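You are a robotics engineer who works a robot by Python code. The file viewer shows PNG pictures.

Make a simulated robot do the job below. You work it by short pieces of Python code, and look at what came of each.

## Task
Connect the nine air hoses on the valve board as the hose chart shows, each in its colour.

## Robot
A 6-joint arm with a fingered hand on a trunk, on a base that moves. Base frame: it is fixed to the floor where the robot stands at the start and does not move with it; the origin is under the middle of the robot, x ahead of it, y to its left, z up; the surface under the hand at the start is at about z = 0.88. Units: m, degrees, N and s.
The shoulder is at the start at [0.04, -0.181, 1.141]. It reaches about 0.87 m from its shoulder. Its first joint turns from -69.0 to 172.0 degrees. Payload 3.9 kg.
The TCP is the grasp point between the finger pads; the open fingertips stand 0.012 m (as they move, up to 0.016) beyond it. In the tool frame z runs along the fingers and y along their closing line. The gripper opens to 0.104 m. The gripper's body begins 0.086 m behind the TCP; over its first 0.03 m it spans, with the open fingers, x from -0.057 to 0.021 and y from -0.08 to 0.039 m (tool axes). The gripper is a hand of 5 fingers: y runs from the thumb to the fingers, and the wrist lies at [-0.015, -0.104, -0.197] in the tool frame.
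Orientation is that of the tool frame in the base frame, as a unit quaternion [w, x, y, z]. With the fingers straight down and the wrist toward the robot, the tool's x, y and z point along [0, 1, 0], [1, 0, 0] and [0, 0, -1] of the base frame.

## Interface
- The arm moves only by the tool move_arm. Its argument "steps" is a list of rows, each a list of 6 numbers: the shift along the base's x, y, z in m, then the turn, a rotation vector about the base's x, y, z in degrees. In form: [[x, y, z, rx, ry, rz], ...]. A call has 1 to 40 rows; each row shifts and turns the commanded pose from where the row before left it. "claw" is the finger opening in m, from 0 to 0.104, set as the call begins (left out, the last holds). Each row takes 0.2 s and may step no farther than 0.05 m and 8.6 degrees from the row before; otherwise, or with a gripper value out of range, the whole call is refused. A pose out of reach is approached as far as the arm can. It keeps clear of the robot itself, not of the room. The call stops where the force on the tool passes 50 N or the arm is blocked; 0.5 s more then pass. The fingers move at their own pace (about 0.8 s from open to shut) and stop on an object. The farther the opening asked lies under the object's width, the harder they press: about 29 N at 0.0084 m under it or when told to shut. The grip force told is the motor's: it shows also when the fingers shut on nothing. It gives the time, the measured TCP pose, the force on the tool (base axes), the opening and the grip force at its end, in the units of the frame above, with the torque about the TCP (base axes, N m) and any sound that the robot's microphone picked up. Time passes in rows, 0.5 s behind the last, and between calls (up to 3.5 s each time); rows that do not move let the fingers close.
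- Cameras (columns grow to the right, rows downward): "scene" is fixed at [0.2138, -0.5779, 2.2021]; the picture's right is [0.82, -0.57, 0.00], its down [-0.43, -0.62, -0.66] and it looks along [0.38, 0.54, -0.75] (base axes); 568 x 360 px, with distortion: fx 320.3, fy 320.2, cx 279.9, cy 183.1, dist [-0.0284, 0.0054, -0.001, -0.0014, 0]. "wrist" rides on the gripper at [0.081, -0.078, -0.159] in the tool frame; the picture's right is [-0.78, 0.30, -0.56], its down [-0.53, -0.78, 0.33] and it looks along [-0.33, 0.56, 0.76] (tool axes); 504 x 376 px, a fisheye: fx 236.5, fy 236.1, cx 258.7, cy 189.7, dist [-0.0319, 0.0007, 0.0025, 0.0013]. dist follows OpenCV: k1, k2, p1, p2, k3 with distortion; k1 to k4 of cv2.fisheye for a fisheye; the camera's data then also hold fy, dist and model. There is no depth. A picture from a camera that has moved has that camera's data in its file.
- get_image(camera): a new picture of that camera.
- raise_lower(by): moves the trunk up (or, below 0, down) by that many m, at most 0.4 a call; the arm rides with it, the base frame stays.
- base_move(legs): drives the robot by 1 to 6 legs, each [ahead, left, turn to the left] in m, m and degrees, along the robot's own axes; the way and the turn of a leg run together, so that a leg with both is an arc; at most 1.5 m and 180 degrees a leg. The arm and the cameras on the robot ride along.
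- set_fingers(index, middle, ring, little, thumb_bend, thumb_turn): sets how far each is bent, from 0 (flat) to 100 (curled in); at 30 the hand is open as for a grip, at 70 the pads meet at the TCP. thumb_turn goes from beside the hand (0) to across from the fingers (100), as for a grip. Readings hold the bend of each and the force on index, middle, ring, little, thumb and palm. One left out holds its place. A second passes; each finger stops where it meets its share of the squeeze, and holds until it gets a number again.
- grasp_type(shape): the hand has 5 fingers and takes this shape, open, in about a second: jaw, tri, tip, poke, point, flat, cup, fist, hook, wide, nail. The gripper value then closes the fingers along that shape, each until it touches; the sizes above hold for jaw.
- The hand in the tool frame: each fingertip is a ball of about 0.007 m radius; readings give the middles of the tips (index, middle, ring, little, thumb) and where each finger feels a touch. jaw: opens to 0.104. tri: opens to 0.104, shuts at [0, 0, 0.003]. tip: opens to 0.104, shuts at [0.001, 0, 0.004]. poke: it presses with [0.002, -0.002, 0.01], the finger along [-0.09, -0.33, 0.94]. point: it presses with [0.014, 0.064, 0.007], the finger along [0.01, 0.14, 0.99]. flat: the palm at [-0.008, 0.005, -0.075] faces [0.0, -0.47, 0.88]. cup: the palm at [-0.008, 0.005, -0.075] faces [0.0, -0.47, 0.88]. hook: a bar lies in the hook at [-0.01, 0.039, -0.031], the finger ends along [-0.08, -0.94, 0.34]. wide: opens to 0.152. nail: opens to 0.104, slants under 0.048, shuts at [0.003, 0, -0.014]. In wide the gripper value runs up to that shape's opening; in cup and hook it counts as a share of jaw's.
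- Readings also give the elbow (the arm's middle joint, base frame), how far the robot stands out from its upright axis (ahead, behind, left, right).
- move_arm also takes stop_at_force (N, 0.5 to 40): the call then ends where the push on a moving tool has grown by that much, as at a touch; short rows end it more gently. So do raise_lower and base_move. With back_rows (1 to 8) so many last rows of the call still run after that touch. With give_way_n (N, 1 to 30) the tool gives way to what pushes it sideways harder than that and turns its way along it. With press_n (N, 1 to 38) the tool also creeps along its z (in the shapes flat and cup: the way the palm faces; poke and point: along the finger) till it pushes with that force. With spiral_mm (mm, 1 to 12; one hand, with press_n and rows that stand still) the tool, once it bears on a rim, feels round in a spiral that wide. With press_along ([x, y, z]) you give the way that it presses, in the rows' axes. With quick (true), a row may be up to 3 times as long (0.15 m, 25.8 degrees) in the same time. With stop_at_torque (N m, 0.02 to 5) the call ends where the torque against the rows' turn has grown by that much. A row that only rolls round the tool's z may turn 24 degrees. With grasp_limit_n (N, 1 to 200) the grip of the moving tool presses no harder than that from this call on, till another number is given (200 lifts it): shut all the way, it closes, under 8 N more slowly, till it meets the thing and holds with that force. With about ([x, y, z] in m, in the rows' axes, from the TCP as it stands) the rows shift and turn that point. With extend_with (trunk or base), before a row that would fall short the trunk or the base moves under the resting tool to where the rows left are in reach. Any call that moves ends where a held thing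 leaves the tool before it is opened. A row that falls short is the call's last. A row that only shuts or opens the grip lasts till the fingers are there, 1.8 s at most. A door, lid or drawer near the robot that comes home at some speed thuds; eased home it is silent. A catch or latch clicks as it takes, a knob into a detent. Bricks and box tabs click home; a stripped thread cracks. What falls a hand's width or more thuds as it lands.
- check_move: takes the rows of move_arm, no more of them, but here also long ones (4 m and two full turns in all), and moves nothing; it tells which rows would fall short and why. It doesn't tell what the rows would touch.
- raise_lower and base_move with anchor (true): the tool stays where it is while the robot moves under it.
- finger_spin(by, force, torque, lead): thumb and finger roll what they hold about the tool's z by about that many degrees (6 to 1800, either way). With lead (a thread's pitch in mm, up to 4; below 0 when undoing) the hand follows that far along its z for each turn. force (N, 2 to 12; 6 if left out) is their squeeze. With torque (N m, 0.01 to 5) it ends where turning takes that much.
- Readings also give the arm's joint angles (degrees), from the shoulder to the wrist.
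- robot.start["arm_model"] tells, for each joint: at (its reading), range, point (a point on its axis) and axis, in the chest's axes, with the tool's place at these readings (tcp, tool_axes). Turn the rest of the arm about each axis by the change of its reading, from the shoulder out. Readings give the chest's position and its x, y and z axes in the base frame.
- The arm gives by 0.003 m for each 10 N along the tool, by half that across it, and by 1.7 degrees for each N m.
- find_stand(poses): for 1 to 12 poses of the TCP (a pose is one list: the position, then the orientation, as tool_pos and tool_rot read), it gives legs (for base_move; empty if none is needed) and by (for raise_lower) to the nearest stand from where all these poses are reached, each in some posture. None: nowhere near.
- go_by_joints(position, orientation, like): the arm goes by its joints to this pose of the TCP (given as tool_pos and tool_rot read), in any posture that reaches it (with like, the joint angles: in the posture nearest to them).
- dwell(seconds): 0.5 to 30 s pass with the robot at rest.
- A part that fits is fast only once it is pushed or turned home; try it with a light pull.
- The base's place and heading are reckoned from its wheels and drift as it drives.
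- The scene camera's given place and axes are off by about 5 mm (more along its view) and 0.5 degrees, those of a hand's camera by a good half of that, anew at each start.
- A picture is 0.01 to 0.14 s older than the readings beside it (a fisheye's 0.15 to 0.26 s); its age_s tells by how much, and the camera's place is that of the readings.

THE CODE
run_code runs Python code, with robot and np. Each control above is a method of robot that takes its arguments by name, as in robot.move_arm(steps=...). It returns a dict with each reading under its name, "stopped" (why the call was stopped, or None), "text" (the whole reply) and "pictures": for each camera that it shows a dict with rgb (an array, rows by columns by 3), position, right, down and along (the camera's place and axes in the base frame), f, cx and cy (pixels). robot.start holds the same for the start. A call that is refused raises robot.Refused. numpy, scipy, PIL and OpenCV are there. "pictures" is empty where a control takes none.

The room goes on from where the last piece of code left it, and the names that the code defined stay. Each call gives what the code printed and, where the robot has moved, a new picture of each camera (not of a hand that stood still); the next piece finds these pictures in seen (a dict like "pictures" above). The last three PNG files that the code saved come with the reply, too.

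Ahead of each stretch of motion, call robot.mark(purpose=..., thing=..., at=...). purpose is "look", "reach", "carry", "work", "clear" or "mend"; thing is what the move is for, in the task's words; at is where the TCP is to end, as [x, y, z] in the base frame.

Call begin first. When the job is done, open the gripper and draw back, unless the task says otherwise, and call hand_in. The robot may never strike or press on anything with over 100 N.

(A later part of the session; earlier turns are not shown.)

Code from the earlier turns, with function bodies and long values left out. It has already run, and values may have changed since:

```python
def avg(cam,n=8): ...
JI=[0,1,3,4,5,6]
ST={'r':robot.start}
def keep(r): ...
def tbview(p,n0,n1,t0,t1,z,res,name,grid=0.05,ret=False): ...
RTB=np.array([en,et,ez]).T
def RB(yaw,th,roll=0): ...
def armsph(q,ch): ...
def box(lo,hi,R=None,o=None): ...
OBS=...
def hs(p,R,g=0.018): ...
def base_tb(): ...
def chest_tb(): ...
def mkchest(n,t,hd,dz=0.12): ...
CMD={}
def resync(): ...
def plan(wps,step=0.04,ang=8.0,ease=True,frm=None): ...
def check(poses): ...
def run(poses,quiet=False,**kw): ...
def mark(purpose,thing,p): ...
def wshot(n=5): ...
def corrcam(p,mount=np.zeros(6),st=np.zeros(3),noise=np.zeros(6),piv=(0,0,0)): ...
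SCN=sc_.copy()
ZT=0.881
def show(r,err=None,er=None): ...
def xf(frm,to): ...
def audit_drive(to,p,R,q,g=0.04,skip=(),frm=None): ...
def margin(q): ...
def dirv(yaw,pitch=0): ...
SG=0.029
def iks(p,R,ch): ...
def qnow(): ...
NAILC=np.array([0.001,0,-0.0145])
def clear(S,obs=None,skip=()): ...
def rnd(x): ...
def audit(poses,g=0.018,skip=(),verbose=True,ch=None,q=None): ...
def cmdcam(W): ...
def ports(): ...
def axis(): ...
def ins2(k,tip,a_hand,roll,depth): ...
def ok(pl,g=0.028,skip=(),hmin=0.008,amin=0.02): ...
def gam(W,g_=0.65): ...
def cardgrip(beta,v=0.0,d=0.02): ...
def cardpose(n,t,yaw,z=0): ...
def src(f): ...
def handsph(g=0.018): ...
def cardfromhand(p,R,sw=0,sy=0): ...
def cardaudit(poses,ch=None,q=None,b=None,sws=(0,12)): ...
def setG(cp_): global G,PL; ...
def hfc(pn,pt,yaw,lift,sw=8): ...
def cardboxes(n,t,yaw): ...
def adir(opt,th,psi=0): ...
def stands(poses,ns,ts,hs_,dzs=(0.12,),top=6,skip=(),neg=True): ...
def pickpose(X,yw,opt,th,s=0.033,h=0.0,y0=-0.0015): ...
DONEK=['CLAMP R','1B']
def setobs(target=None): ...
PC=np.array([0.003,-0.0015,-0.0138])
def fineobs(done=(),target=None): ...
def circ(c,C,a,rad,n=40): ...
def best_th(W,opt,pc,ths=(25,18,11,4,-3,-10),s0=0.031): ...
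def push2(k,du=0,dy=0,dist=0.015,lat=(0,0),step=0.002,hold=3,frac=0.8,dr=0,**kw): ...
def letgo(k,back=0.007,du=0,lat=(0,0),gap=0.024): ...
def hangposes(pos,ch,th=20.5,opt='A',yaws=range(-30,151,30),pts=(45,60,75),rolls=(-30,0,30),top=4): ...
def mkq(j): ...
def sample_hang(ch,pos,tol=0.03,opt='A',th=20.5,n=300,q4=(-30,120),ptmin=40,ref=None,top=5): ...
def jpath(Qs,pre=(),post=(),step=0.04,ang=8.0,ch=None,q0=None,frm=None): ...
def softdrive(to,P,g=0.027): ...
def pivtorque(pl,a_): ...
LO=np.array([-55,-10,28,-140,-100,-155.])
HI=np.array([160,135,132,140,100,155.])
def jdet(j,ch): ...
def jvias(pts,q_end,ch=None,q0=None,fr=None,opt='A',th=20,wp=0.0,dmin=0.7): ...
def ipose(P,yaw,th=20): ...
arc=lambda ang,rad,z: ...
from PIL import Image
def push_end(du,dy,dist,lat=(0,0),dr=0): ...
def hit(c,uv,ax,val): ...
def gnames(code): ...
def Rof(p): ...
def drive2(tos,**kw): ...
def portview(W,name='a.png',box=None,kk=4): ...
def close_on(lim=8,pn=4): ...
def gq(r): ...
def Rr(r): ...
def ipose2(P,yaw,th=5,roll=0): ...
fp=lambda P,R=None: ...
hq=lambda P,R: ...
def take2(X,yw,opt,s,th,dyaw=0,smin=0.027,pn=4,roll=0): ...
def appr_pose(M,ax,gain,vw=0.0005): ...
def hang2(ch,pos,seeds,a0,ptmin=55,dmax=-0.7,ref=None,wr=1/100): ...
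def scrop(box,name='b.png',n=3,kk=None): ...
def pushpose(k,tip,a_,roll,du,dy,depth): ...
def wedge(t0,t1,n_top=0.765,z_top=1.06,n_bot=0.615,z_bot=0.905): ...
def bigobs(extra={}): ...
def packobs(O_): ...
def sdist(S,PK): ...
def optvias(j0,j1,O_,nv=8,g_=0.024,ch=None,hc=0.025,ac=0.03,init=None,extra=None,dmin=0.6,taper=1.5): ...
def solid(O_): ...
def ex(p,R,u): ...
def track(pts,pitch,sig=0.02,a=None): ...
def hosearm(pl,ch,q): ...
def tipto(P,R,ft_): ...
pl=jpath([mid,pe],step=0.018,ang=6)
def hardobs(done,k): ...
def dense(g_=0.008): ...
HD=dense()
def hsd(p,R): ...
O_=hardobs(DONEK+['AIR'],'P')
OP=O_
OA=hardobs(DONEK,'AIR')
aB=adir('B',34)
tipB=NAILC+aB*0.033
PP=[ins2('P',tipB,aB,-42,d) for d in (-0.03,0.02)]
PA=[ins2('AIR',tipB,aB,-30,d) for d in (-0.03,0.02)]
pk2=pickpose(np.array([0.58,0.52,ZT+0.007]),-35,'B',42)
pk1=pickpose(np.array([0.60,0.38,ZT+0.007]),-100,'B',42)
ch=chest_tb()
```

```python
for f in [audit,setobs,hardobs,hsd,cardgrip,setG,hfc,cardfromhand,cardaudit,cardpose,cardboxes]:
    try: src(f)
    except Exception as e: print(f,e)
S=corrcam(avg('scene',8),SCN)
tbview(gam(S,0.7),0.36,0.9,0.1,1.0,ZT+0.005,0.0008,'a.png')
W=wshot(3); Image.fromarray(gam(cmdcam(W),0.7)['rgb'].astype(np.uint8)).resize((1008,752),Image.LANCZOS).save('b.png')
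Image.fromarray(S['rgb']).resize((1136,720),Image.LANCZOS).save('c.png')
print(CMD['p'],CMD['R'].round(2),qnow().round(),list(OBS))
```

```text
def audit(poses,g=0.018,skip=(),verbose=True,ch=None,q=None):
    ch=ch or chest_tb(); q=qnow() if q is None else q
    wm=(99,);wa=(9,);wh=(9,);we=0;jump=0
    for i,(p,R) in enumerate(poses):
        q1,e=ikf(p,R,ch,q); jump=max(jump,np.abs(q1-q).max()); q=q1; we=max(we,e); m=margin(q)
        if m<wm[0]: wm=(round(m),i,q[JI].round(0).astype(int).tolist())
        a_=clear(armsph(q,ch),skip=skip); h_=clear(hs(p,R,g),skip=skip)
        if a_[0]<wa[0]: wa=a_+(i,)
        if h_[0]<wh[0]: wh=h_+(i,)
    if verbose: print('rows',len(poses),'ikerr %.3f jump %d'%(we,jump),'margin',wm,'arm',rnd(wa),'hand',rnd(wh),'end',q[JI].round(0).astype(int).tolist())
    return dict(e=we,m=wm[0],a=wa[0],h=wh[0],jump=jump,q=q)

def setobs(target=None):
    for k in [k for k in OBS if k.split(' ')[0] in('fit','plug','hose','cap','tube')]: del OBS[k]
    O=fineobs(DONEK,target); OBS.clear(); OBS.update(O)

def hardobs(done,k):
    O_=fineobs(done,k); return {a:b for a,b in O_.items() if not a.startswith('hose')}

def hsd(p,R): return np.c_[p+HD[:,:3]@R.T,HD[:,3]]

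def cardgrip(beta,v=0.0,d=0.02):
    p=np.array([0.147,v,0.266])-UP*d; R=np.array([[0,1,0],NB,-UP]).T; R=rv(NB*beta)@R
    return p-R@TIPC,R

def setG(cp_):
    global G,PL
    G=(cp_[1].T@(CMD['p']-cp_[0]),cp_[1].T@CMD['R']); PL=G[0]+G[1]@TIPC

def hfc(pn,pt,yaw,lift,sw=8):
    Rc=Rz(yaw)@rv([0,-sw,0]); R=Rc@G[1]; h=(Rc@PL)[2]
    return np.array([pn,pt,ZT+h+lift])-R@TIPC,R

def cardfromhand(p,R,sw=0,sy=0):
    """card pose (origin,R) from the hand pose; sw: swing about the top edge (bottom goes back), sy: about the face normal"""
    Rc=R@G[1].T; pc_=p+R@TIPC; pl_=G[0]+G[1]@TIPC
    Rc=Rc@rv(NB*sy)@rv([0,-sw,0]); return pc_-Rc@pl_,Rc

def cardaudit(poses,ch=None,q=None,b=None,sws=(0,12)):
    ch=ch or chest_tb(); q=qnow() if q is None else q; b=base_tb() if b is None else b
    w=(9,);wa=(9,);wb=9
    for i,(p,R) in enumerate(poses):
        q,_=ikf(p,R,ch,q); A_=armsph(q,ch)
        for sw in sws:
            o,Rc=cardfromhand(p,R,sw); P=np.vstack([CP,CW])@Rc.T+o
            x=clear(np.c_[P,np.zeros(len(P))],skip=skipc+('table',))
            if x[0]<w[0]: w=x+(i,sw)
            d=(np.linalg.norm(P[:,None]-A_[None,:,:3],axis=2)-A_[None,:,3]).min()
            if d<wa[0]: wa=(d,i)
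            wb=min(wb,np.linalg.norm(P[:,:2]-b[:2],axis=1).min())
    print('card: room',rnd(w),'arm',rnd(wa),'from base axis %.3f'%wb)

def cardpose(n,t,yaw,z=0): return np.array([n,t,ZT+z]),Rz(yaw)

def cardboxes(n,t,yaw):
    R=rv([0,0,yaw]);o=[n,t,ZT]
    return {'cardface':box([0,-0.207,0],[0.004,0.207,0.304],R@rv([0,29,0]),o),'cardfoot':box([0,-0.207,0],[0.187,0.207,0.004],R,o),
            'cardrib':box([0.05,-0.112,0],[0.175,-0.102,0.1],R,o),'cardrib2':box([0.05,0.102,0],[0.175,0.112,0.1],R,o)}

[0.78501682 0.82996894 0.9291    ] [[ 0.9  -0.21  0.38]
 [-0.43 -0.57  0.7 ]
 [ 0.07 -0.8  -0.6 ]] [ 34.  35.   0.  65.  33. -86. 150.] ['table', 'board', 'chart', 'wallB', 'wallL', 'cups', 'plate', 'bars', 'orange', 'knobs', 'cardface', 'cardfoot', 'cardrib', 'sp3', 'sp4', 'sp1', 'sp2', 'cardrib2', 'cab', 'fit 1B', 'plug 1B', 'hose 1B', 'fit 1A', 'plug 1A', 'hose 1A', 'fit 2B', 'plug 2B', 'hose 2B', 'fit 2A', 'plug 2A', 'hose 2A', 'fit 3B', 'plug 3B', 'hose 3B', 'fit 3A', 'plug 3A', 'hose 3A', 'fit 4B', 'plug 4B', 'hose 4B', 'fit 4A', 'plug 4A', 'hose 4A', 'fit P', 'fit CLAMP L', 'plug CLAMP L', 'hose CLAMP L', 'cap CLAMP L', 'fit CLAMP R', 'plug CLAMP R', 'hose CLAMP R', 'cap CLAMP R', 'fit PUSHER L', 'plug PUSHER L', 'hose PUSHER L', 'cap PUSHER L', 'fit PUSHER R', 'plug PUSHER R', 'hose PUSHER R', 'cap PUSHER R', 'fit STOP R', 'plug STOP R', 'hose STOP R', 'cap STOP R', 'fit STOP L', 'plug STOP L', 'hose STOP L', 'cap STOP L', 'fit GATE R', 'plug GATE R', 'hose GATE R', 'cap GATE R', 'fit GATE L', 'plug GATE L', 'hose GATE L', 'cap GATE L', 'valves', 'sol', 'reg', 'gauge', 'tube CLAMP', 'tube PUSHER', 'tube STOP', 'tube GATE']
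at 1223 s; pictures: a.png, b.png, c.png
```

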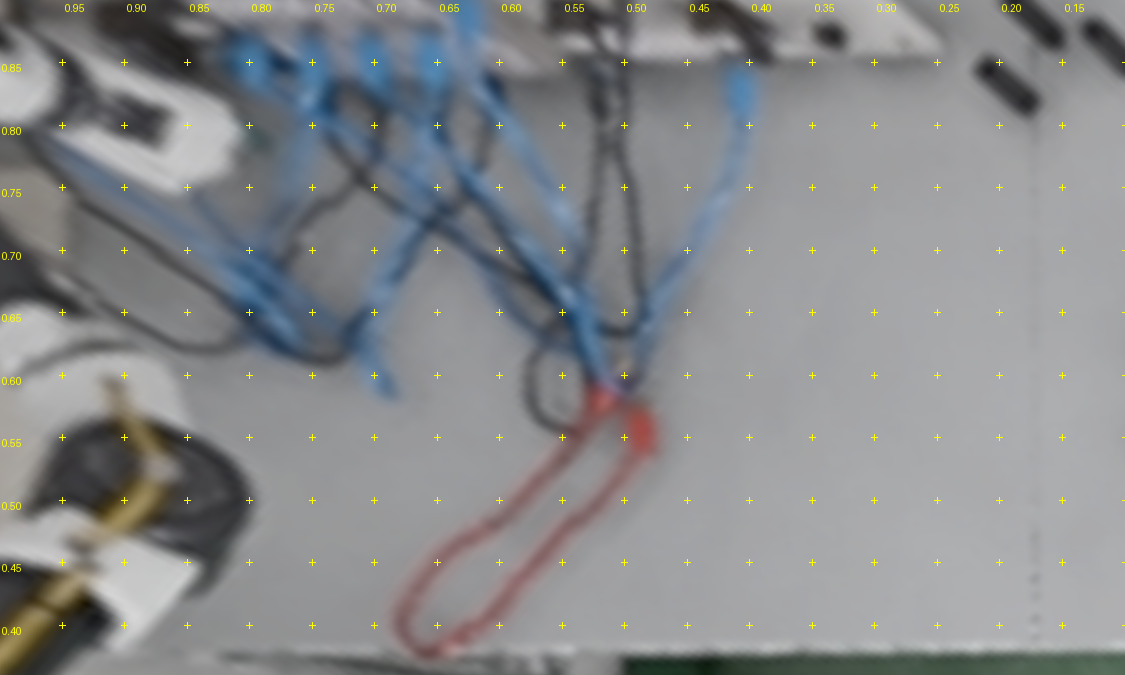

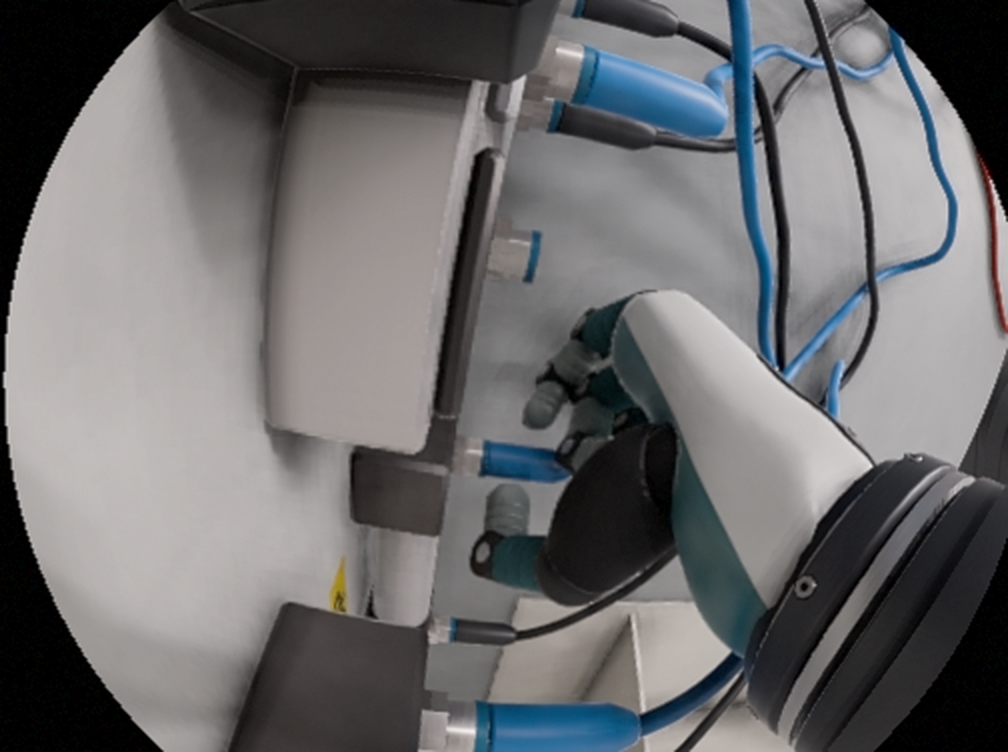

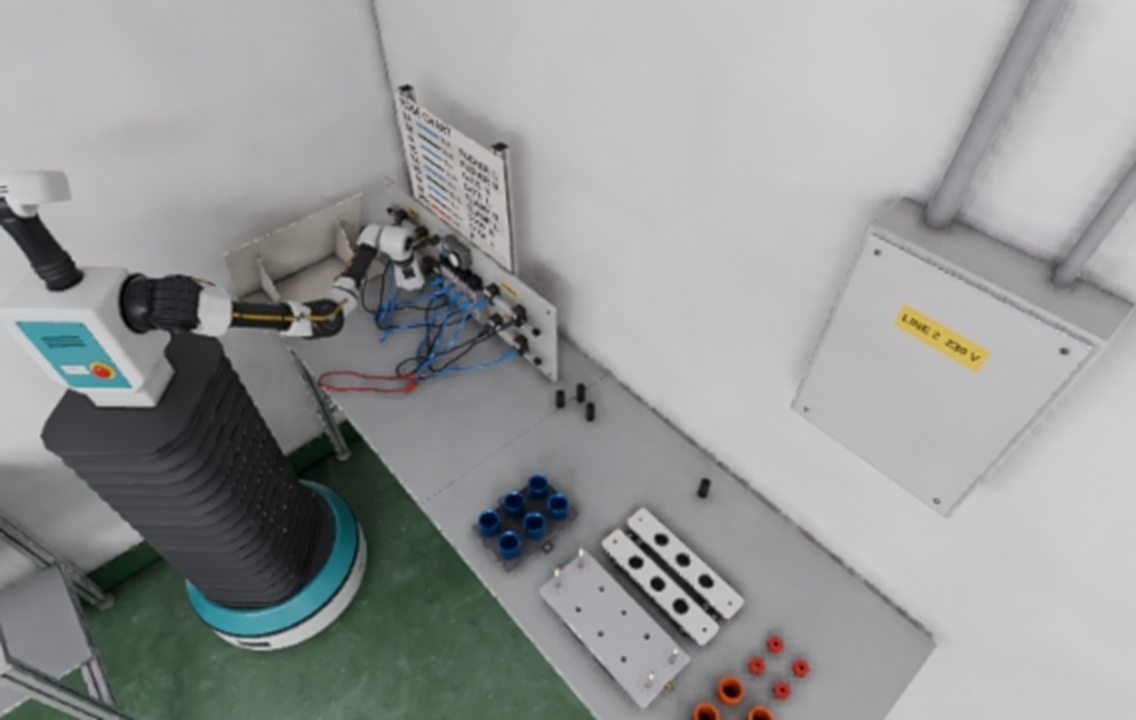

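```python
setobs('P')
aB=adir('B',32); pcB=NAILC+[0,-0.0015,0]; tipB=pcB+aB*0.033
pP=ins2('P',tipB,aB,-39,0.0); pP0=ins2('P',tipB,aB,-39,-0.03); pP1=ins2('P',tipB,aB,-39,0.015)
print(pP[0].round(3),pP[1].round(2), axis().round(3),PC,NAILC,SG)
pk=pickpose([0.53,0.56,ZT+0.007],-35,'B',43)
pk2=pickpose([0.53,0.56,ZT+0.007],-5,'B',43)
sk=tuple(k for k in OBS if k.startswith('hose'))
res=stands([pP,pk,pk2],(-0.08,-0.04,0.0,0.04),(0.55,0.62,0.69,0.76),(25,35,45,55,65),dzs=(0.16,),top=12,skip=sk,neg=False)
print(base_tb())
```

```text
[0.775 0.736 0.953] [[-0.84 -0.02  0.54]
 [-0.36  0.78 -0.52]
 [-0.41 -0.63 -0.66]] [1.    0.028 0.   ] [ 0.003  -0.0015 -0.0138] [ 0.001   0.     -0.0145] 0.029
(24, [24, 26, 27], (0.04, 0.76, 25, 0.16))
(22, [28, 24, 22], (0.04, 0.69, 35, 0.16))
(19, [30, 19, 20], (0.04, 0.62, 45, 0.16))
(16, [27, 16, 20], (0.04, 0.55, 55, 0.16))
(7, [7, 9, 23], (0.04, 0.69, 25, 0.16))
(5, [8, 5, 21], (0.04, 0.62, 35, 0.16))
(3, [3, 25, 25], (0.0, 0.62, 45, 0.16))
(1, [1, 3, 21], (0.04, 0.55, 45, 0.16))
(0, [0, 28, 30], (0.0, 0.69, 35, 0.16))
(-99, [25, 24, -99], (0.0, 0.55, 65, 0.16))
(-99, [28, 22, -99], (0.0, 0.62, 55, 0.16))
(-99, [27, 23, -99], (0.0, 0.69, 45, 0.16))
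[1.80980177e-02 7.58092179e-01 4.89000000e+01]
at 1223 s; pictures: none, as the robot has not moved
```

```python
aA=adir('A',18); tipA=pcB+aA*0.033
for st in [(0.03,0.76,27),(0.04,0.76,25),(0.04,0.72,30),(0.05,0.76,22)]:
    ch=mkchest(*st,0.16); print(st)
    for nm,ps in [('P',pP),('Ppre',pP0),('pk-35',pk),('pk-5',pk2),('pk r1',pickpose([0.555,0.487,ZT+0.007],15,'B',43)),('A40',pickpose([0.64,0.65,ZT+0.007],40,'A',22)),('B20',pickpose([0.64,0.65,ZT+0.007],20,'B',36)),('AIR A0',ins2('AIR',tipA,aA,0,0)),('AIR A40',ins2('AIR',tipA,aA,40,0)),('AIR B',ins2('AIR',tipB,aB,-30,0))]:
        print('  ',nm,[(q[JI].round().astype(int).tolist(),round(margin(q))) for q in iks(*ps,ch)])
print(LO,HI,qnow()[JI].round())
```

```text
(0.03, 0.76, 27)
   P [([52, 5, 45, -4, -74, -88], 27), ([52, 5, 45, 176, 74, 92], -12)]
   Ppre [([45, 4, 59, -4, -80, -87], 24), ([45, 4, 59, 176, 80, 93], -12)]
   pk-35 [([-28, 32, 116, -7, -40, -11], 28), ([-28, 32, 116, 173, 40, 169], -9)]
   pk-5 [([-40, 57, 114, 23, -13, -32], 26), ([-40, 57, 114, -157, 13, 148], 7)]
   pk r1 [([-38, 84, 88, 167, -30, -161], -3), ([-38, 84, 88, -13, 30, 19], 28)]
   A40 [([9, 10, 90, -23, -73, 86], 16), ([9, 10, 90, 157, 73, -94], 7)]
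   B20 [([9, 39, 88, 77, -65, -103], 46), ([9, 39, 88, -103, 65, 77], 46)]
   AIR A0 [([61, 7, 42, -38, -99, 107], 16), ([61, 7, 42, 142, 99, -73], 16)]
   AIR A40 [([56, 21, 62, 11, -106, 115], 9), ([56, 21, 62, -169, 106, -65], -5)]
   AIR B [([54, 19, 68, 16, -96, -90], 19), ([54, 19, 68, -164, 96, 90], 0)]
(0.04, 0.76, 25)
   P [([52, 3, 47, -5, -75, -88], 25), ([52, 3, 47, 175, 75, 92], -11)]
   Ppre [([44, 1, 60, -6, -81, -88], 21), ([44, 1, 60, 174, 81, 92], -10)]
   pk-35 [([-27, 29, 117, -6, -41, -17], 27), ([-27, 29, 117, 174, 41, 163], -10)]
   pk-5 [([-37, 55, 116, 32, -17, -42], 28), ([-37, 55, 116, -148, 17, 138], 16)]
   pk r1 [([-35, 82, 92, 157, -29, -154], 7), ([-35, 82, 92, -23, 29, 26], 31)]
   A40 [([9, 7, 91, -25, -73, 84], 13), ([9, 7, 91, 155, 73, -96], 9)]
   B20 [([10, 36, 89, 74, -67, -103], 43), ([10, 36, 89, -106, 67, 77], 43)]
   AIR A0 [([61, 5, 44, -39, -100, 107], 15), ([61, 5, 44, 141, 100, -73], 15)]
   AIR A40 [([56, 18, 64, 10, -107, 115], 8), ([56, 18, 64, -170, 107, -65], -6)]
   AIR B [([54, 16, 69, 14, -97, -90], 18), ([54, 16, 69, -166, 97, 90], -2)]
(0.04, 0.72, 30)
   P [([51, 4, 48, -6, -76, -84], 26), ([51, 4, 48, 174, 76, 96], -10)]
   Ppre [([44, 3, 61, -7, -82, -84], 22), ([44, 3, 61, 173, 82, 96], -9)]
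   pk-35 [([-28, 25, 119, -12, -44, -13], 25), ([-28, 25, 119, 168, 44, 167], -4)]
   pk-5 [([-39, 51, 117, 15, -18, -28], 27), ([-39, 51, 117, -165, 18, 152], -1)]
   pk r1 [([-64, 104, 84, -134, -38, 156], 2), ([-64, 104, 84, 46, 38, -24], 2)]
   A40 [([9, 7, 92, -27, -75, 89], 13), ([9, 7, 92, 153, 75, -91], 11)]
   B20 [([5, 38, 94, 73, -61, -96], 43), ([5, 38, 94, -107, 61, 84], 43)]
   AIR A0 [([60, 6, 45, -38, -103, 109], 12), ([60, 6, 45, 142, 103, -71], 12)]
   AIR A40 [([53, 20, 68, 11, -109, 119], 6), ([53, 20, 68, -169, 109, -61], -5)]
   AIR B [([51, 18, 73, 14, -98, -86], 17), ([51, 18, 73, -166, 98, 94], -2)]
(0.05, 0.76, 22)
   P [([52, -1, 46, -7, -74, -88], 21), ([52, -1, 46, 173, 74, 92], -9)]
   Ppre [([45, -2, 60, -8, -81, -89], 17), ([45, -2, 60, 172, 81, 91], -8)]
   pk-35 [([-24, 23, 118, -2, -43, -27], 24), ([-24, 23, 118, 178, 43, 153], -14)]
   pk-5 [([-32, 50, 118, 40, -24, -55], 26), ([-32, 50, 118, -140, 24, 125], 24)]
   pk r1 [([-29, 76, 96, 138, -30, -140], 26), ([-29, 76, 96, -42, 30, 40], 37)]
   A40 [([10, 3, 91, -28, -72, 81], 10), ([10, 3, 91, 152, 72, -99], 10)]
   B20 [([12, 32, 90, 71, -70, -103], 40), ([12, 32, 90, -109, 70, 77], 40)]
   AIR A0 [([61, 1, 43, -41, -100, 107], 15), ([61, 1, 43, 139, 100, -73], 15)]
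   AIR A40 [([56, 14, 64, 7, -107, 114], 8), ([56, 14, 64, -173, 107, -66], -9)]
   AIR B [([54, 12, 69, 12, -97, -91], 18), ([54, 12, 69, -168, 97, 89], -4)]
[ -55.  -10.   28. -140. -100. -155.] [160. 135. 132. 140. 100. 155.] [ 34.  35.  65.  33. -86. 150.]
at 1223 s; pictures: none, as the robot has not moved
```

```python
ST2=(0.03,0.76,27)
b0=base_tb()
hv=pickpose([0.565,0.535,ZT+0.007],-30,'B',43,h=0.10); hv=(hv[0]+dirv(-30)*0.02,hv[1])
hv0=xf(ST2,b0)(*hv); print(hv[0].round(3),hv0[0].round(3))
p0,R0=CMD['p'].copy(),CMD['R'].copy()
pre=[(p0-R0[:,2]*0.016-axis()*0.004,R0),(p0-R0[:,2]*0.045-axis()*0.035,R0),(np.array([0.69,0.755,1.0]),R0)]
print([x[0].round(3) for x in pre])
setobs()
pl=jpath([hv0],pre=pre)
print(ok(pl,0.024,skip=('plug STOP R','hose STOP R'),hmin=0.0))
for p,R in pl[::2]: print(p.round(3),rnd(clear(hs(p,R,0.024),{'w':wedge(0.4,1.05)}))[:1],rnd(clear(hs(p,R,0.024)))[:2],end=' | ')
audit_drive(ST2,*pl[-1],ST['qend'],0.024)
```

```text
[0.589 0.523 0.978] [0.625 0.747 0.978]
[array([0.775, 0.819, 0.939]), array([0.733, 0.797, 0.956]), array([0.69 , 0.755, 1.   ])]
Traceback (most recent call last):
  File "code563", line 9, in <module>
    pl=jpath([hv0],pre=pre)
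  File "code297", line 7, in jpath
    c=iks(*x,ch); assert c,'no ik'; c=[y for y in c if margin(y)>-3] or c; Q.append(min(c,key=lambda y:np.abs(y-Q[-1]).sum())); last=x
                         ^
AssertionError: no ik
at 1223 s; pictures: none, as the robot has not moved
```

```python
for st in [ST2,(0.0,0.76,27),(-0.02,0.76,27),(0.0,0.76,20)]:
  ch=mkchest(*st,0.16); print(st, 'P',[(q[JI].round().astype(int).tolist(),round(margin(q))) for q in iks(*pP,ch)][:1])
  for X,yw,h in [((0.565,0.535),-30,0.10),((0.565,0.535),-30,0.05),((0.565,0.535),-30,0.0),((0.575,0.527),-35,0.0),((0.55,0.55),-45,0.05),((0.55,0.55),-45,0.0),((0.53,0.56),-35,0.05),((0.53,0.56),-35,0.0),((0.52,0.60),-35,0.08)]:
    hv=pickpose([*X,ZT+0.007],yw,'B',43,h=h)
    print('  ',X,yw,h,[(q[JI].round().astype(int).tolist(),round(margin(q))) for q in iks(*hv,ch)][:1])
```

```text
(0.03, 0.76, 27) P [([52, 5, 45, -4, -74, -88], 27)]
   (0.565, 0.535) -30 0.1 []
   (0.565, 0.535) -30 0.05 [([-35, 59, 116, -5, -33, 12], 28)]
   (0.565, 0.535) -30 0.0 [([-28, 43, 110, 1, -32, -10], 34)]
   (0.575, 0.527) -35 0.0 [([-25, 41, 109, -1, -35, -8], 35)]
   (0.55, 0.55) -45 0.05 [([-23, 35, 121, -8, -55, -4], 23)]
   (0.55, 0.55) -45 0.0 [([-22, 28, 112, -13, -47, -7], 29)]
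   (0.53, 0.56) -35 0.05 [([-31, 43, 124, -6, -46, -2], 20)]
   (0.53, 0.56) -35 0.0 [([-28, 32, 116, -7, -40, -11], 28)]
   (0.52, 0.6) -35 0.08 [([-23, 30, 131, -3, -59, -18], 13)]
(0.0, 0.76, 27) P [([67, 6, 17, -4, -60, -88], 15)]
   (0.565, 0.535) -30 0.1 []
   (0.565, 0.535) -30 0.05 [([-26, 53, 113, 7, -36, -5], 31)]
   (0.565, 0.535) -30 0.0 [([-21, 41, 107, 8, -33, -19], 37)]
   (0.575, 0.527) -35 0.0 [([-19, 39, 105, 4, -36, -15], 39)]
   (0.55, 0.55) -45 0.05 [([-17, 35, 116, -5, -55, -7], 28)]
   (0.55, 0.55) -45 0.0 [([-16, 28, 108, -9, -47, -10], 29)]
   (0.53, 0.56) -35 0.05 [([-25, 42, 120, -1, -47, -8], 24)]
   (0.53, 0.56) -35 0.0 [([-23, 32, 112, -3, -41, -15], 32)]
   (0.52, 0.6) -35 0.08 [([-18, 31, 127, 0, -59, -20], 17)]
(-0.02, 0.76, 27) P []
   (0.565, 0.535) -30 0.1 [([-30, 70, 115, 6, -35, 12], 29)]
   (0.565, 0.535) -30 0.05 [([-21, 50, 111, 12, -37, -13], 33)]
   (0.565, 0.535) -30 0.0 [([-17, 40, 104, 12, -34, -24], 40)]
   (0.575, 0.527) -35 0.0 [([-14, 38, 101, 8, -36, -20], 39)]
   (0.55, 0.55) -45 0.05 [([-13, 34, 113, -3, -55, -10], 31)]
   (0.55, 0.55) -45 0.0 [([-13, 28, 105, -7, -47, -12], 29)]
   (0.53, 0.56) -35 0.05 [([-21, 41, 117, 2, -47, -12], 27)]
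   (0.53, 0.56) -35 0.0 [([-19, 32, 109, 0, -41, -18], 33)]
   (0.52, 0.6) -35 0.08 [([-14, 31, 124, 2, -59, -21], 20)]
(0.0, 0.76, 20) P []
   (0.565, 0.535) -30 0.1 [([-9, 43, 119, 21, -52, -30], 25)]
   (0.565, 0.535) -30 0.05 [([-10, 35, 113, 19, -47, -37], 31)]
   (0.565, 0.535) -30 0.0 [([-9, 30, 105, 18, -41, -43], 31)]
   (0.575, 0.527) -35 0.0 [([-7, 28, 103, 12, -43, -38], 29)]
   (0.55, 0.55) -45 0.05 [([-6, 20, 113, -3, -58, -28], 21)]
   (0.55, 0.55) -45 0.0 [([-7, 17, 105, -6, -49, -28], 18)]
   (0.53, 0.56) -35 0.05 [([-12, 26, 119, 7, -54, -34], 25)]
   (0.53, 0.56) -35 0.0 [([-12, 21, 111, 4, -46, -37], 22)]
   (0.52, 0.6) -35 0.08 [([-7, 15, 124, 2, -64, -41], 16)]
at 1223 s; pictures: none, as the robot has not moved
```

```python
for st in [(0.04,0.77,22),(0.03,0.77,24),(0.02,0.77,26)]:
  ch=mkchest(*st,0.16); print(st, 'P',[(q[JI].round().astype(int).tolist(),round(margin(q))) for q in iks(*pP,ch)][:1],[(q[JI].round().astype(int).tolist(),round(margin(q))) for q in iks(*pP1,ch)][:1])
  for X,yw,th,h in [((0.52,0.585),-50,30,0.08),((0.52,0.585),-50,35,0.0),((0.46,0.68),-75,35,0.0),((0.505,0.62),-75,43,0.0),((0.505,0.62),-60,43,0.0),((0.52,0.78),-30,43,0.05),((0.55,0.78),-10,43,0.08)]:
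    hv=pickpose([*X,ZT+0.007],yw,'B',th,h=h)
    print('  ',X,yw,th,h,[(q[JI].round().astype(int).tolist(),round(margin(q)),rnd(clear(armsph(q,ch)))[:2]) for q in iks(*hv,ch)][:1],rnd(clear(hs(*hv,0.024),skip=('table',)))[:2])
```

```text
(0.04, 0.77, 22) P [([54, 0, 43, -6, -73, -89], 22)] [([59, 1, 32, -6, -67, -89], 23)]
   (0.52, 0.585) -50 30 0.08 [([-13, 25, 131, 3, -75, -13], 13, (0.179, 'table'))] (0.188, 'hose 3A')
   (0.52, 0.585) -50 35 0.0 [([-16, 14, 118, -9, -57, -19], 15, (0.107, 'table'))] (0.188, 'hose 3B')
   (0.46, 0.68) -75 35 0.0 [([-12, -23, 110, -55, -58, -5], -22, (0.109, 'table'))] (0.139, 'cardfoot')
   (0.505, 0.62) -75 43 0.0 [([-8, -9, 105, -51, -62, -2], -8, (0.081, 'table'))] (0.176, 'cardfoot')
   (0.505, 0.62) -60 43 0.0 [([-13, -5, 112, -37, -54, -17], -4, (0.09, 'table'))] (0.203, 'hose 2B')
   (0.52, 0.78) -30 43 0.05 [([-4, -27, 116, -21, -56, -66], -26, (0.152, 'table'))] (0.122, 'cardrib')
   (0.55, 0.78) -10 43 0.08 [([3, -10, 121, 7, -72, -76], -8, (0.151, 'table'))] (0.142, 'cardrib')
(0.03, 0.77, 24) P [([55, 3, 41, -5, -72, -89], 25)] [([61, 3, 29, -5, -66, -89], 25)]
   (0.52, 0.585) -50 30 0.08 [([-15, 31, 130, 4, -73, -7], 14, (0.184, 'table'))] (0.188, 'hose 3A')
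   (0.52, 0.585) -50 35 0.0 [([-17, 18, 117, -9, -57, -14], 19, (0.105, 'table'))] (0.188, 'hose 3B')
   (0.46, 0.68) -75 35 0.0 [([-11, -20, 110, -53, -61, -3], -19, (0.109, 'table'))] (0.139, 'cardfoot')
   (0.505, 0.62) -75 43 0.0 [([-8, -6, 105, -49, -64, 0], -5, (0.08, 'table'))] (0.176, 'cardfoot')
   (0.505, 0.62) -60 43 0.0 [([-13, -2, 111, -37, -56, -13], -1, (0.089, 'table'))] (0.203, 'hose 2B')
   (0.52, 0.78) -30 43 0.05 [([-3, -23, 116, -20, -57, -62], -22, (0.154, 'table'))] (0.122, 'cardrib')
   (0.55, 0.78) -10 43 0.08 [([3, -6, 121, 8, -71, -72], -3, (0.149, 'table'))] (0.142, 'cardrib')
(0.02, 0.77, 26) P [([56, 5, 39, -3, -71, -89], 27)] [([63, 6, 25, -4, -64, -89], 23)]
   (0.52, 0.585) -50 30 0.08 [([-18, 37, 129, 5, -70, 0], 15, (0.189, 'table'))] (0.188, 'hose 3A')
   (0.52, 0.585) -50 35 0.0 [([-18, 21, 116, -9, -57, -9], 22, (0.103, 'table'))] (0.188, 'hose 3B')
   (0.46, 0.68) -75 35 0.0 [([-10, -16, 109, -51, -64, -1], -15, (0.108, 'table'))] (0.139, 'cardfoot')
   (0.505, 0.62) -75 43 0.0 [([-7, -3, 105, -47, -66, 2], -2, (0.08, 'table'))] (0.176, 'cardfoot')
   (0.505, 0.62) -60 43 0.0 [([-13, 1, 111, -36, -57, -10], 2, (0.088, 'table'))] (0.203, 'hose 2B')
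   (0.52, 0.78) -30 43 0.05 [([-2, -19, 115, -20, -58, -57], -18, (0.152, 'table'))] (0.122, 'cardrib')
   (0.55, 0.78) -10 43 0.08 [([3, -1, 120, 9, -70, -68], 1, (0.147, 'table'))] (0.142, 'cardrib')
at 1223 s; pictures: none, as the robot has not moved
```

```python
PS=[pickpose([*X,ZT+0.007],yw,'B',th,h=h) for X,yw,th,h in [((0.53,0.57),-50,35,0.05),((0.53,0.57),-50,40,0.0),((0.48,0.66),-65,40,0.0),((0.505,0.62),-65,43,0.0),((0.53,0.78),-30,43,0.05)]]+[pP,pP1]
res=stands(PS,(-0.04,-0.01,0.018,0.04),(0.68,0.72,0.758,0.79),(30,35,40,45,49),dzs=(0.16,),top=12,skip=sk+('table','fit P'),neg=False)
ch=chest_tb()
for ps in PS: print([(q[JI].round().astype(int).tolist(),round(margin(q))) for q in iks(*ps,ch)][:2])
```

```text
(-1, [19, 29, 0, 9, -1, 19, 5], (-0.01, 0.68, 45, 0.16))
(-2, [20, 30, 1, 10, -2, 18, 3], (-0.01, 0.72, 40, 0.16))
(-6, [22, 31, 2, 12, -2, 15, -6], (-0.01, 0.758, 35, 0.16))
(-99, [21, 24, -4, 3, -5, 4, -99], (-0.01, 0.68, 40, 0.16))
(-99, [24, 33, 3, 12, -2, 8, -99], (-0.01, 0.79, 30, 0.16))
[]
[]
[([-29, 13, 121, -39, -75, 24], 14), ([-29, 13, 121, 141, 75, -156], 14)]
[([-34, 26, 119, -34, -76, 32], 25), ([-34, 26, 119, 146, 76, -148], 18)]
[([-18, 12, 125, -22, -63, -15], 13), ([-18, 12, 125, 158, 63, 165], 6)]
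[([28, 35, 75, 19, -84, -73], 31), ([28, 35, 75, -161, 84, 107], 3)]
[([32, 35, 69, 18, -82, -75], 33), ([32, 35, 69, -162, 82, 105], 2)]
at 1223 s; pictures: none, as the robot has not moved
```

```python
def mm_(ps,ch):
    Q=iks(*ps,ch); 
    if not Q: return '  --'
    return '%4d'%max(margin(q) for q in Q)
L_=[((0.52,0.585),-50,35,0.06),((0.52,0.585),-50,40,0.0),((0.49,0.62),-55,40,0.06),((0.49,0.62),-55,40,0.0),((0.45,0.69),-70,40,0.0),((0.47,0.66),-65,40,0.0),((0.505,0.62),-65,43,0.0),((0.505,0.62),-45,43,0.0),((0.50,0.70),-50,43,0.05),((0.51,0.78),-45,43,0.05),((0.53,0.78),-30,43,0.08),((0.60,0.78),-10,43,0.12)]
for st in [(0.018,0.758,49),(0.018,0.758,44),(0.018,0.758,40),(0.018,0.758,35),(0.0,0.758,42),(0.0,0.758,38),(0.0,0.79,38),(0.0,0.72,45)]:
  for dz in (0.16,0.22):
    ch=mkchest(*st,dz); print(st,dz,''.join(mm_(pickpose([*X,ZT+0.007],yw,'B',th,h=h),ch) for X,yw,th,h in L_),'|',mm_(pP,ch),mm_(pP1,ch))
```

```text
(0.018, 0.758, 49) 0.16   --   3   8  20   1  13  24  16  16   1  15  -- |   31   34
(0.018, 0.758, 49) 0.22   --  20  22  24   2  10  20  23  12   2  12  26 |   43   44
(0.018, 0.758, 44) 0.16   --  19  10  21  -3   7  20  23   8  -4   6  18 |   32   35
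(0.018, 0.758, 44) 0.22   16  27  23  19  -1   6  16  24   7  -2   5  28 |   39   40
(0.018, 0.758, 40) 0.16   --  25  12  20  -7   2  15  24   2  -9   0  20 |   34   37
(0.018, 0.758, 40) 0.22   25  28  19  15  -4   3  12  20   2  -7   0  23 |   36   30
(0.018, 0.758, 35) 0.16   15  26  14  13 -12  -2   9  19  -4 -15  -7  21 |   35   36
(0.018, 0.758, 35) 0.22   27  22  12  10  -8  -1   7  14  -2 -11  -5  15 |   29   --
(0.0, 0.758, 42) 0.16   --  26  13  24  -2   8  20  25   9  -3   7  22 |   37   40
(0.0, 0.758, 42) 0.22   24  31  24  19   0   7  16  23   7  -2   5  28 |   33    9
(0.0, 0.758, 38) 0.16   --  28  15  20  -6   3  15  25   3  -9   0  25 |   39   37
(0.0, 0.758, 38) 0.22   28  26  18  15  -4   3  12  19   3  -6   0  21 |   18   --
(0.0, 0.79, 38) 0.16   --  26  14  25   0  10  22  26  11  -3   8  23 |   38   41
(0.0, 0.79, 38) 0.22   24  33  26  21   0   8  17  26   9  -1   6  28 |   29   --
(0.0, 0.72, 45) 0.16   --  26  14  20  -5   4  15  25   4  -6   3  24 |   37   41
(0.0, 0.72, 45) 0.22   26  27  19  15  -3   3  12  19   4  -4   2  24 |   31   --
at 1223 s; pictures: none, as the robot has not moved
```

```python
p0,R0=CMD['p'].copy(),CMD['R'].copy()
pre=[(p0-R0[:,2]*0.016-axis()*0.004,R0),(p0-R0[:,2]*0.045-axis()*0.03,R0),(np.array([0.715,0.775,0.975]),R0)]
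pl=plan(pre,step=0.025)
if ok(pl,0.024,skip=('plug STOP R','hose STOP R'),hmin=-0.002):
    mark('clear','hose plug in STOP R',pl[-1][0]+[0,0,0.06])
    r=run(pl,stop_at_force=15) if False else run(pl)
    if not r['stopped'] and np.linalg.norm(r['force'])<4 if 'force' in r else True:
        pass
    print([k for k in r if 'force' in k])
    W=wshot(3); Image.fromarray(gam(cmdcam(W),0.7)['rgb'].astype(np.uint8)).resize((1008,752),Image.LANCZOS).save('b.png')
```

```text
rows 6 ikerr 0.000 jump 8 margin (2, 5, [9, 54, 97, 54, -86, 170]) arm (0.042, 'fit AIR', 6, 0) hand (0.01, 'reg', 20, 0) end [9, 54, 97, 54, -86, 170]
t 1225.0 stop: None | tcp [0.7144 0.7753 0.976 ] err mm [-0.6  0.3  1. ] [ 0.  -0.1 -0.1] | F [-0.3  0.1  0. ] gap 0.0232 grip 0.0 ff [0.1, 0.0, 0.1, 0.1, 0.0, 0.0]
['wrist_force', 'grip_force', 'finger forces']
at 1225 s; pictures: scene, wrist, b.png
```

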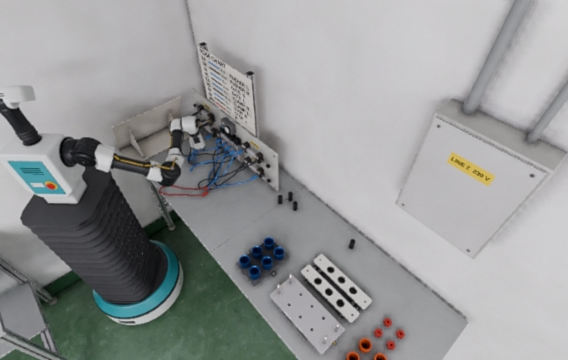

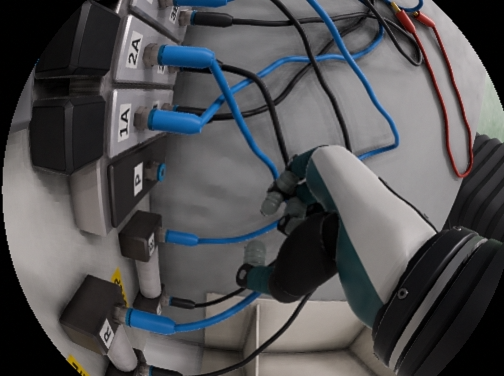

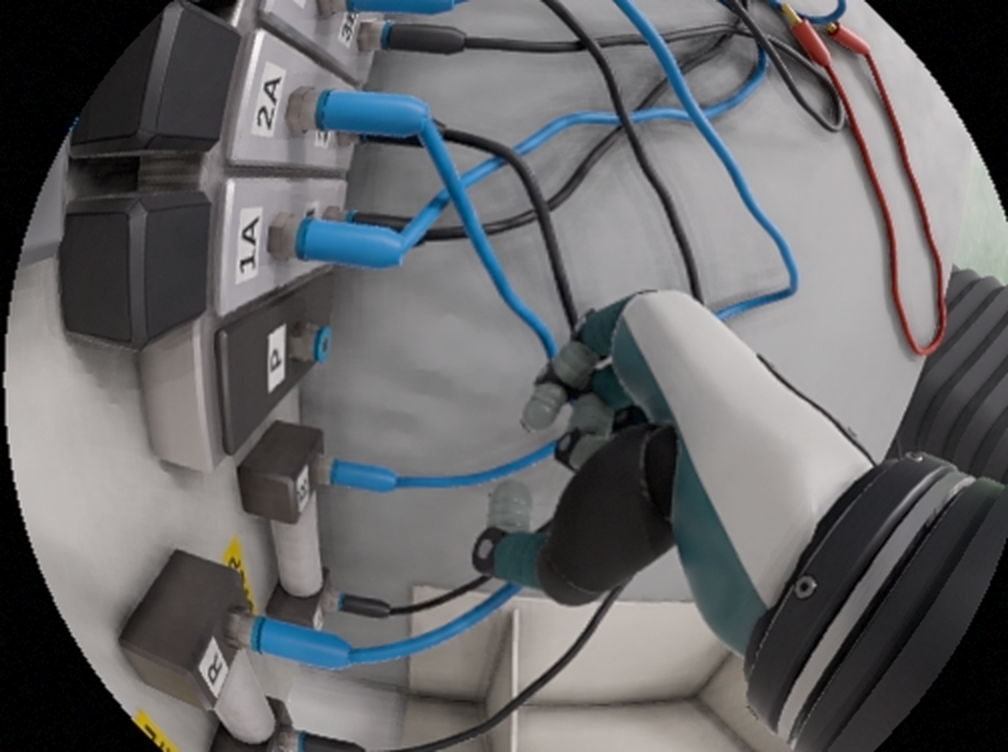

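```python
W1=wshot(5)
r=keep(robot.raise_lower(by=0.06)); resync(); show(r)
W2=wshot(5)
Image.fromarray(gam(cmdcam(W2),0.7)['rgb'].astype(np.uint8)).resize((1008,752),Image.LANCZOS).save('b.png')
tbview(gam(cmdcam(W2),0.7),0.36,0.84,0.42,0.9,ZT+0.003,0.0005,'a.png')
tbview(gam(cmdcam(W1),0.7),0.36,0.84,0.42,0.9,ZT+0.003,0.0005,'c.png')
print(cmdcam(W2)['position']@RTB,qnow()[JI].round(),chest_tb()[0])
```

```text
t 1226.2 stop: None | tcp [0.7163 0.7746 1.0159] err mm None None | F [ 0.5 -0.5 -0.6] gap 0.0232 grip 0.0 ff [0.0, 0.0, 0.0, 0.0, 0.1, 0.1]
    {'out of reach, approached as far as the arm can': 'row 1'}
[0.74303123 0.67386823 1.17754813] [  8.  55.  98.  54. -86. 171.] [0.00370845 0.72708395 1.3513    ]
at 1226 s; pictures: scene, wrist, b.png, a.png, c.png
```

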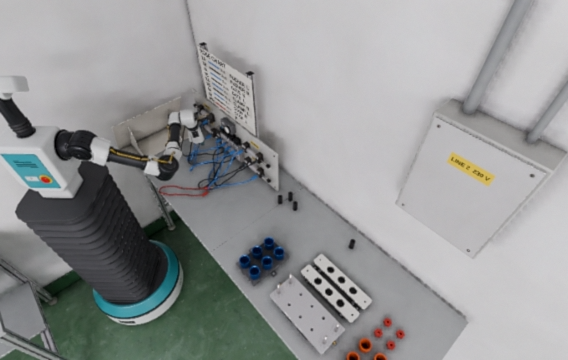

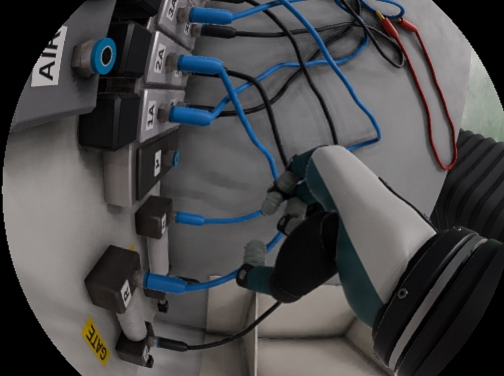

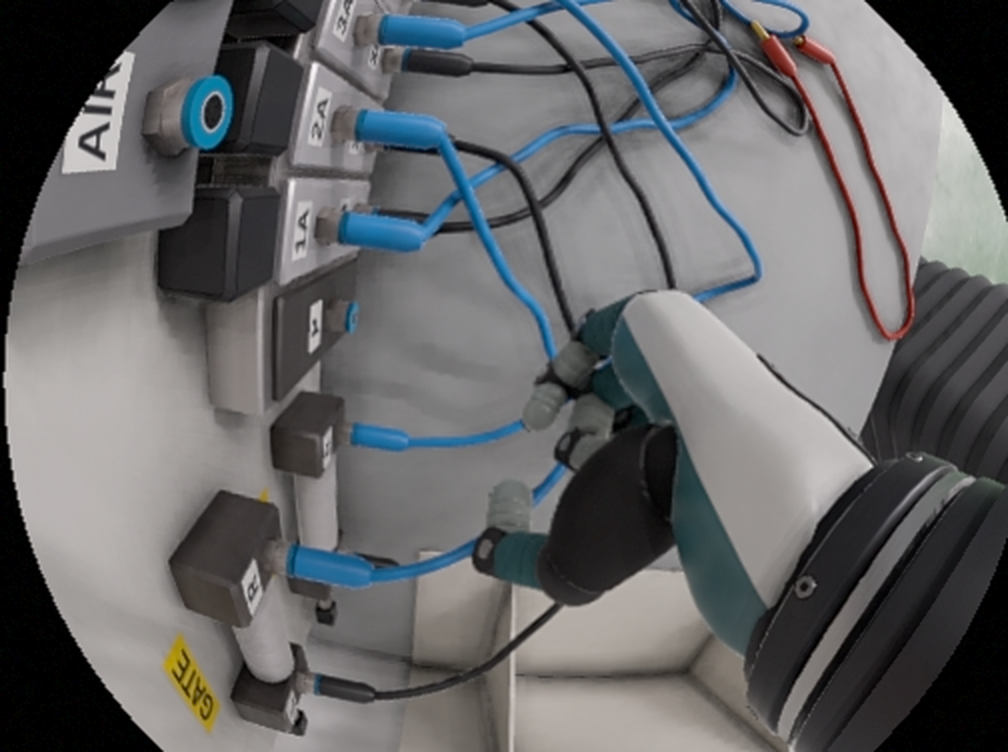

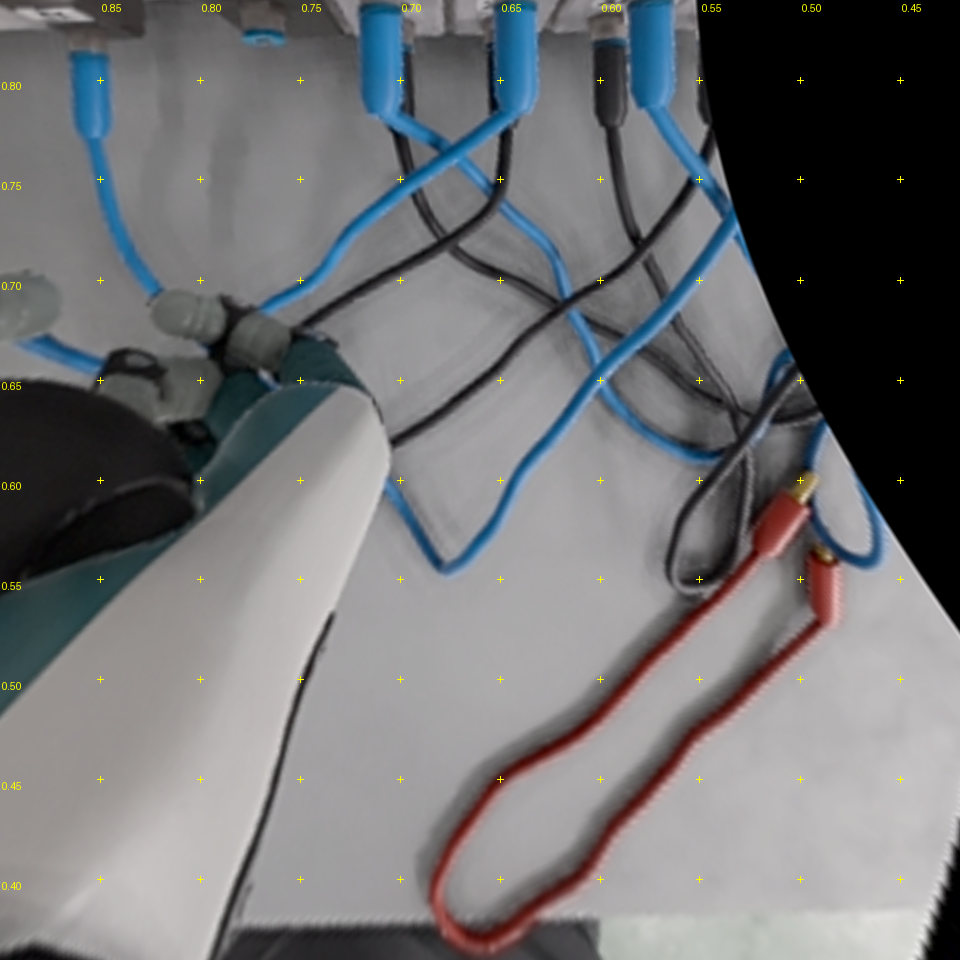

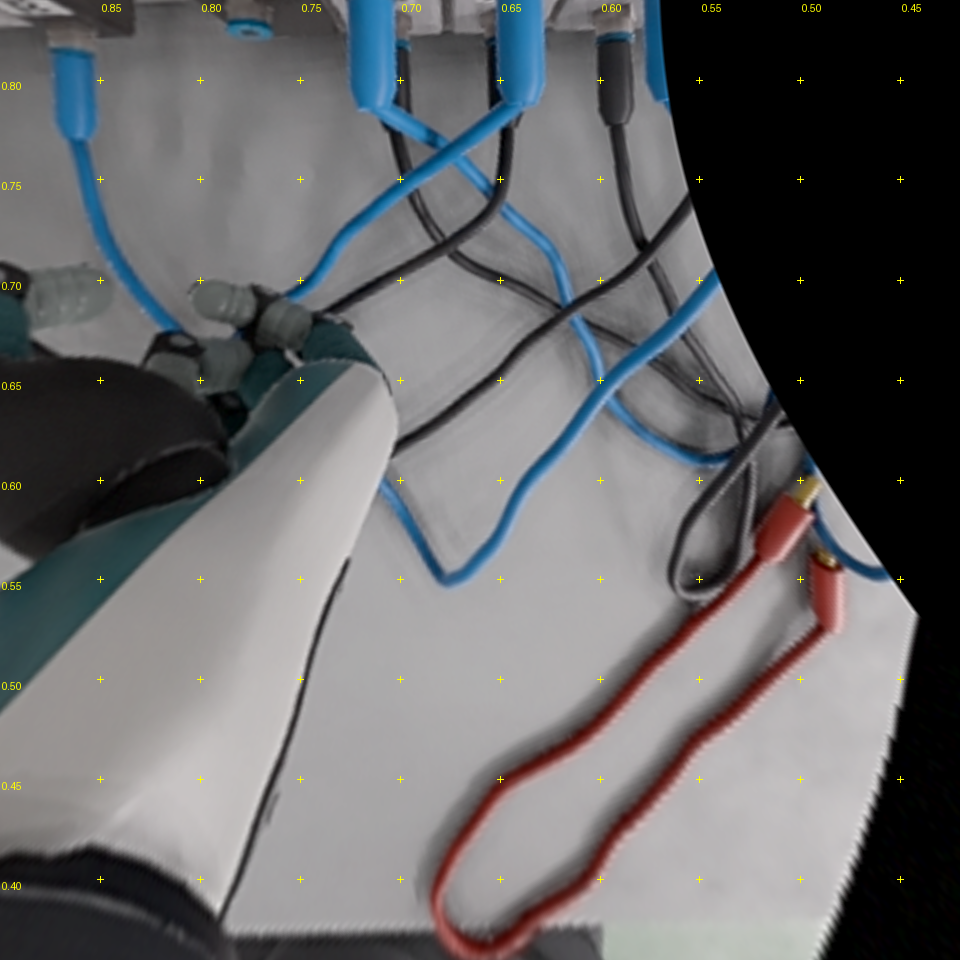

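```python
ch=chest_tb()
def np_(P,yw,th,h=0.0):
    R=RB(yw,th); return np.array([P[0],P[1],ZT+0.007+h])-R@(NAILC+[0,-0.0015,0]),R
for P,yw,th,h in [((0.505,0.581),-48,43,0.06),((0.505,0.581),-48,43,0.04),((0.495,0.60),-48,35,0.06),((0.505,0.581),-48,43,0),((0.435,0.665),-48,43,0),((0.435,0.665),-48,35,0),((0.445,0.675),-50,35,0),((0.445,0.675),-50,25,0),((0.495,0.602),-50,43,0),((0.495,0.602),-50,43,0.03)]:
    ps=np_(P,yw,th,h); print(P,yw,th,h,[(q[JI].round().astype(int).tolist(),round(margin(q)),rnd(clear(armsph(q,ch)))[:2]) for q in iks(*ps,ch)][:1])
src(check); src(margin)
```

```text
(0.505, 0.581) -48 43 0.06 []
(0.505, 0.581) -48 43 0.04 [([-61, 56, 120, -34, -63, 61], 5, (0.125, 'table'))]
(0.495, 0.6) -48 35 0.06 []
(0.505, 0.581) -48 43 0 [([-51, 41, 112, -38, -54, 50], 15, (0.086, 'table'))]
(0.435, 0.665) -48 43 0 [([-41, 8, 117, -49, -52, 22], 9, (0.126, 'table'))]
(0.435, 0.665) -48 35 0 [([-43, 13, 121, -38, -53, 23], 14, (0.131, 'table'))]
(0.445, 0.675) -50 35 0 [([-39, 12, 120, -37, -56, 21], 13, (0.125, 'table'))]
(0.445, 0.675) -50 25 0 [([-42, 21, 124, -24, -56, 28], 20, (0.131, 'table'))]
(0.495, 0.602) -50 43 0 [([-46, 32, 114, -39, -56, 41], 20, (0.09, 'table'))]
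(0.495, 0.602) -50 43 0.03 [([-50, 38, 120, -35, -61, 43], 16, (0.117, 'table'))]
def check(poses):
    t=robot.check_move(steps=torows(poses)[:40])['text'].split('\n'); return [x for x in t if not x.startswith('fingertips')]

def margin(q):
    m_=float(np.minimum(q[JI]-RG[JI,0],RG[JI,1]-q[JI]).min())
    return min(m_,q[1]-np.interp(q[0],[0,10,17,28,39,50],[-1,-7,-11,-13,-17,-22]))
at 1226 s; pictures: none, as the robot has not moved
```

```python
hv=np_((0.49,0.612),-50,42,0.042)
print([(q[JI].round().astype(int).tolist(),round(margin(q))) for q in iks(*hv,ch)])
j1=max(iks(*hv,ch),key=margin)[JI]; j0=qnow()[JI]
print(jdet(j0,ch),jdet(j1,ch),[round(jdet(j0+(j1-j0)*u,ch),2) for u in np.linspace(0,1,9)])
pl=jpath([hv])
print(ok(pl,0.024))
for p,R in pl[::2]: print(p.round(3),rnd(clear(hs(p,R,0.024),{'w':wedge(0.4,1.05)}))[:1],rnd(clear(hs(p,R,0.024)))[:2],end=' | ')
```

```text
[([-50, 38, 123, -33, -63, 41], 16), ([-50, 38, 123, 147, 63, -139], 16)]
-1.557279070447857 -0.7903746962451835 [np.float64(-1.56), np.float64(-1.5), np.float64(-1.43), np.float64(-1.35), np.float64(-1.26), np.float64(-1.15), np.float64(-1.03), np.float64(-0.91), np.float64(-0.79)]
rows 24 ikerr 0.000 jump 5 margin (7, 0, [8, 53, 97, 51, -86, 165]) arm (0.115, 'gauge', 6, 0) hand (0.02, 'table', 4, 16) end [-50, 38, 123, -33, -64, 41]
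True
[0.713 0.771 1.008] (-0.01,) (0.037, 'hose 1A') | [0.698 0.76  0.983] (-0.02,) (0.036, 'hose 1A') | [0.681 0.747 0.96 ] (-0.026,) (0.041, 'hose 1A') | [0.662 0.733 0.941] (-0.027,) (0.053, 'hose 1A') | [0.642 0.718 0.925] (-0.025,) (0.043, 'table') | [0.62  0.702 0.912] (-0.018,) (0.035, 'table') | [0.599 0.685 0.902] (-0.009,) (0.028, 'table') | [0.578 0.668 0.897] (0.004,) (0.023, 'table') | [0.557 0.651 0.896] (0.021,) (0.02, 'table') | [0.538 0.635 0.899] (0.043,) (0.021, 'table') | [0.519 0.62  0.906] (0.066,) (0.028, 'table') | [0.501 0.607 0.917] (0.091,) (0.038, 'table') |
at 1226 s; pictures: scene, wrist
```

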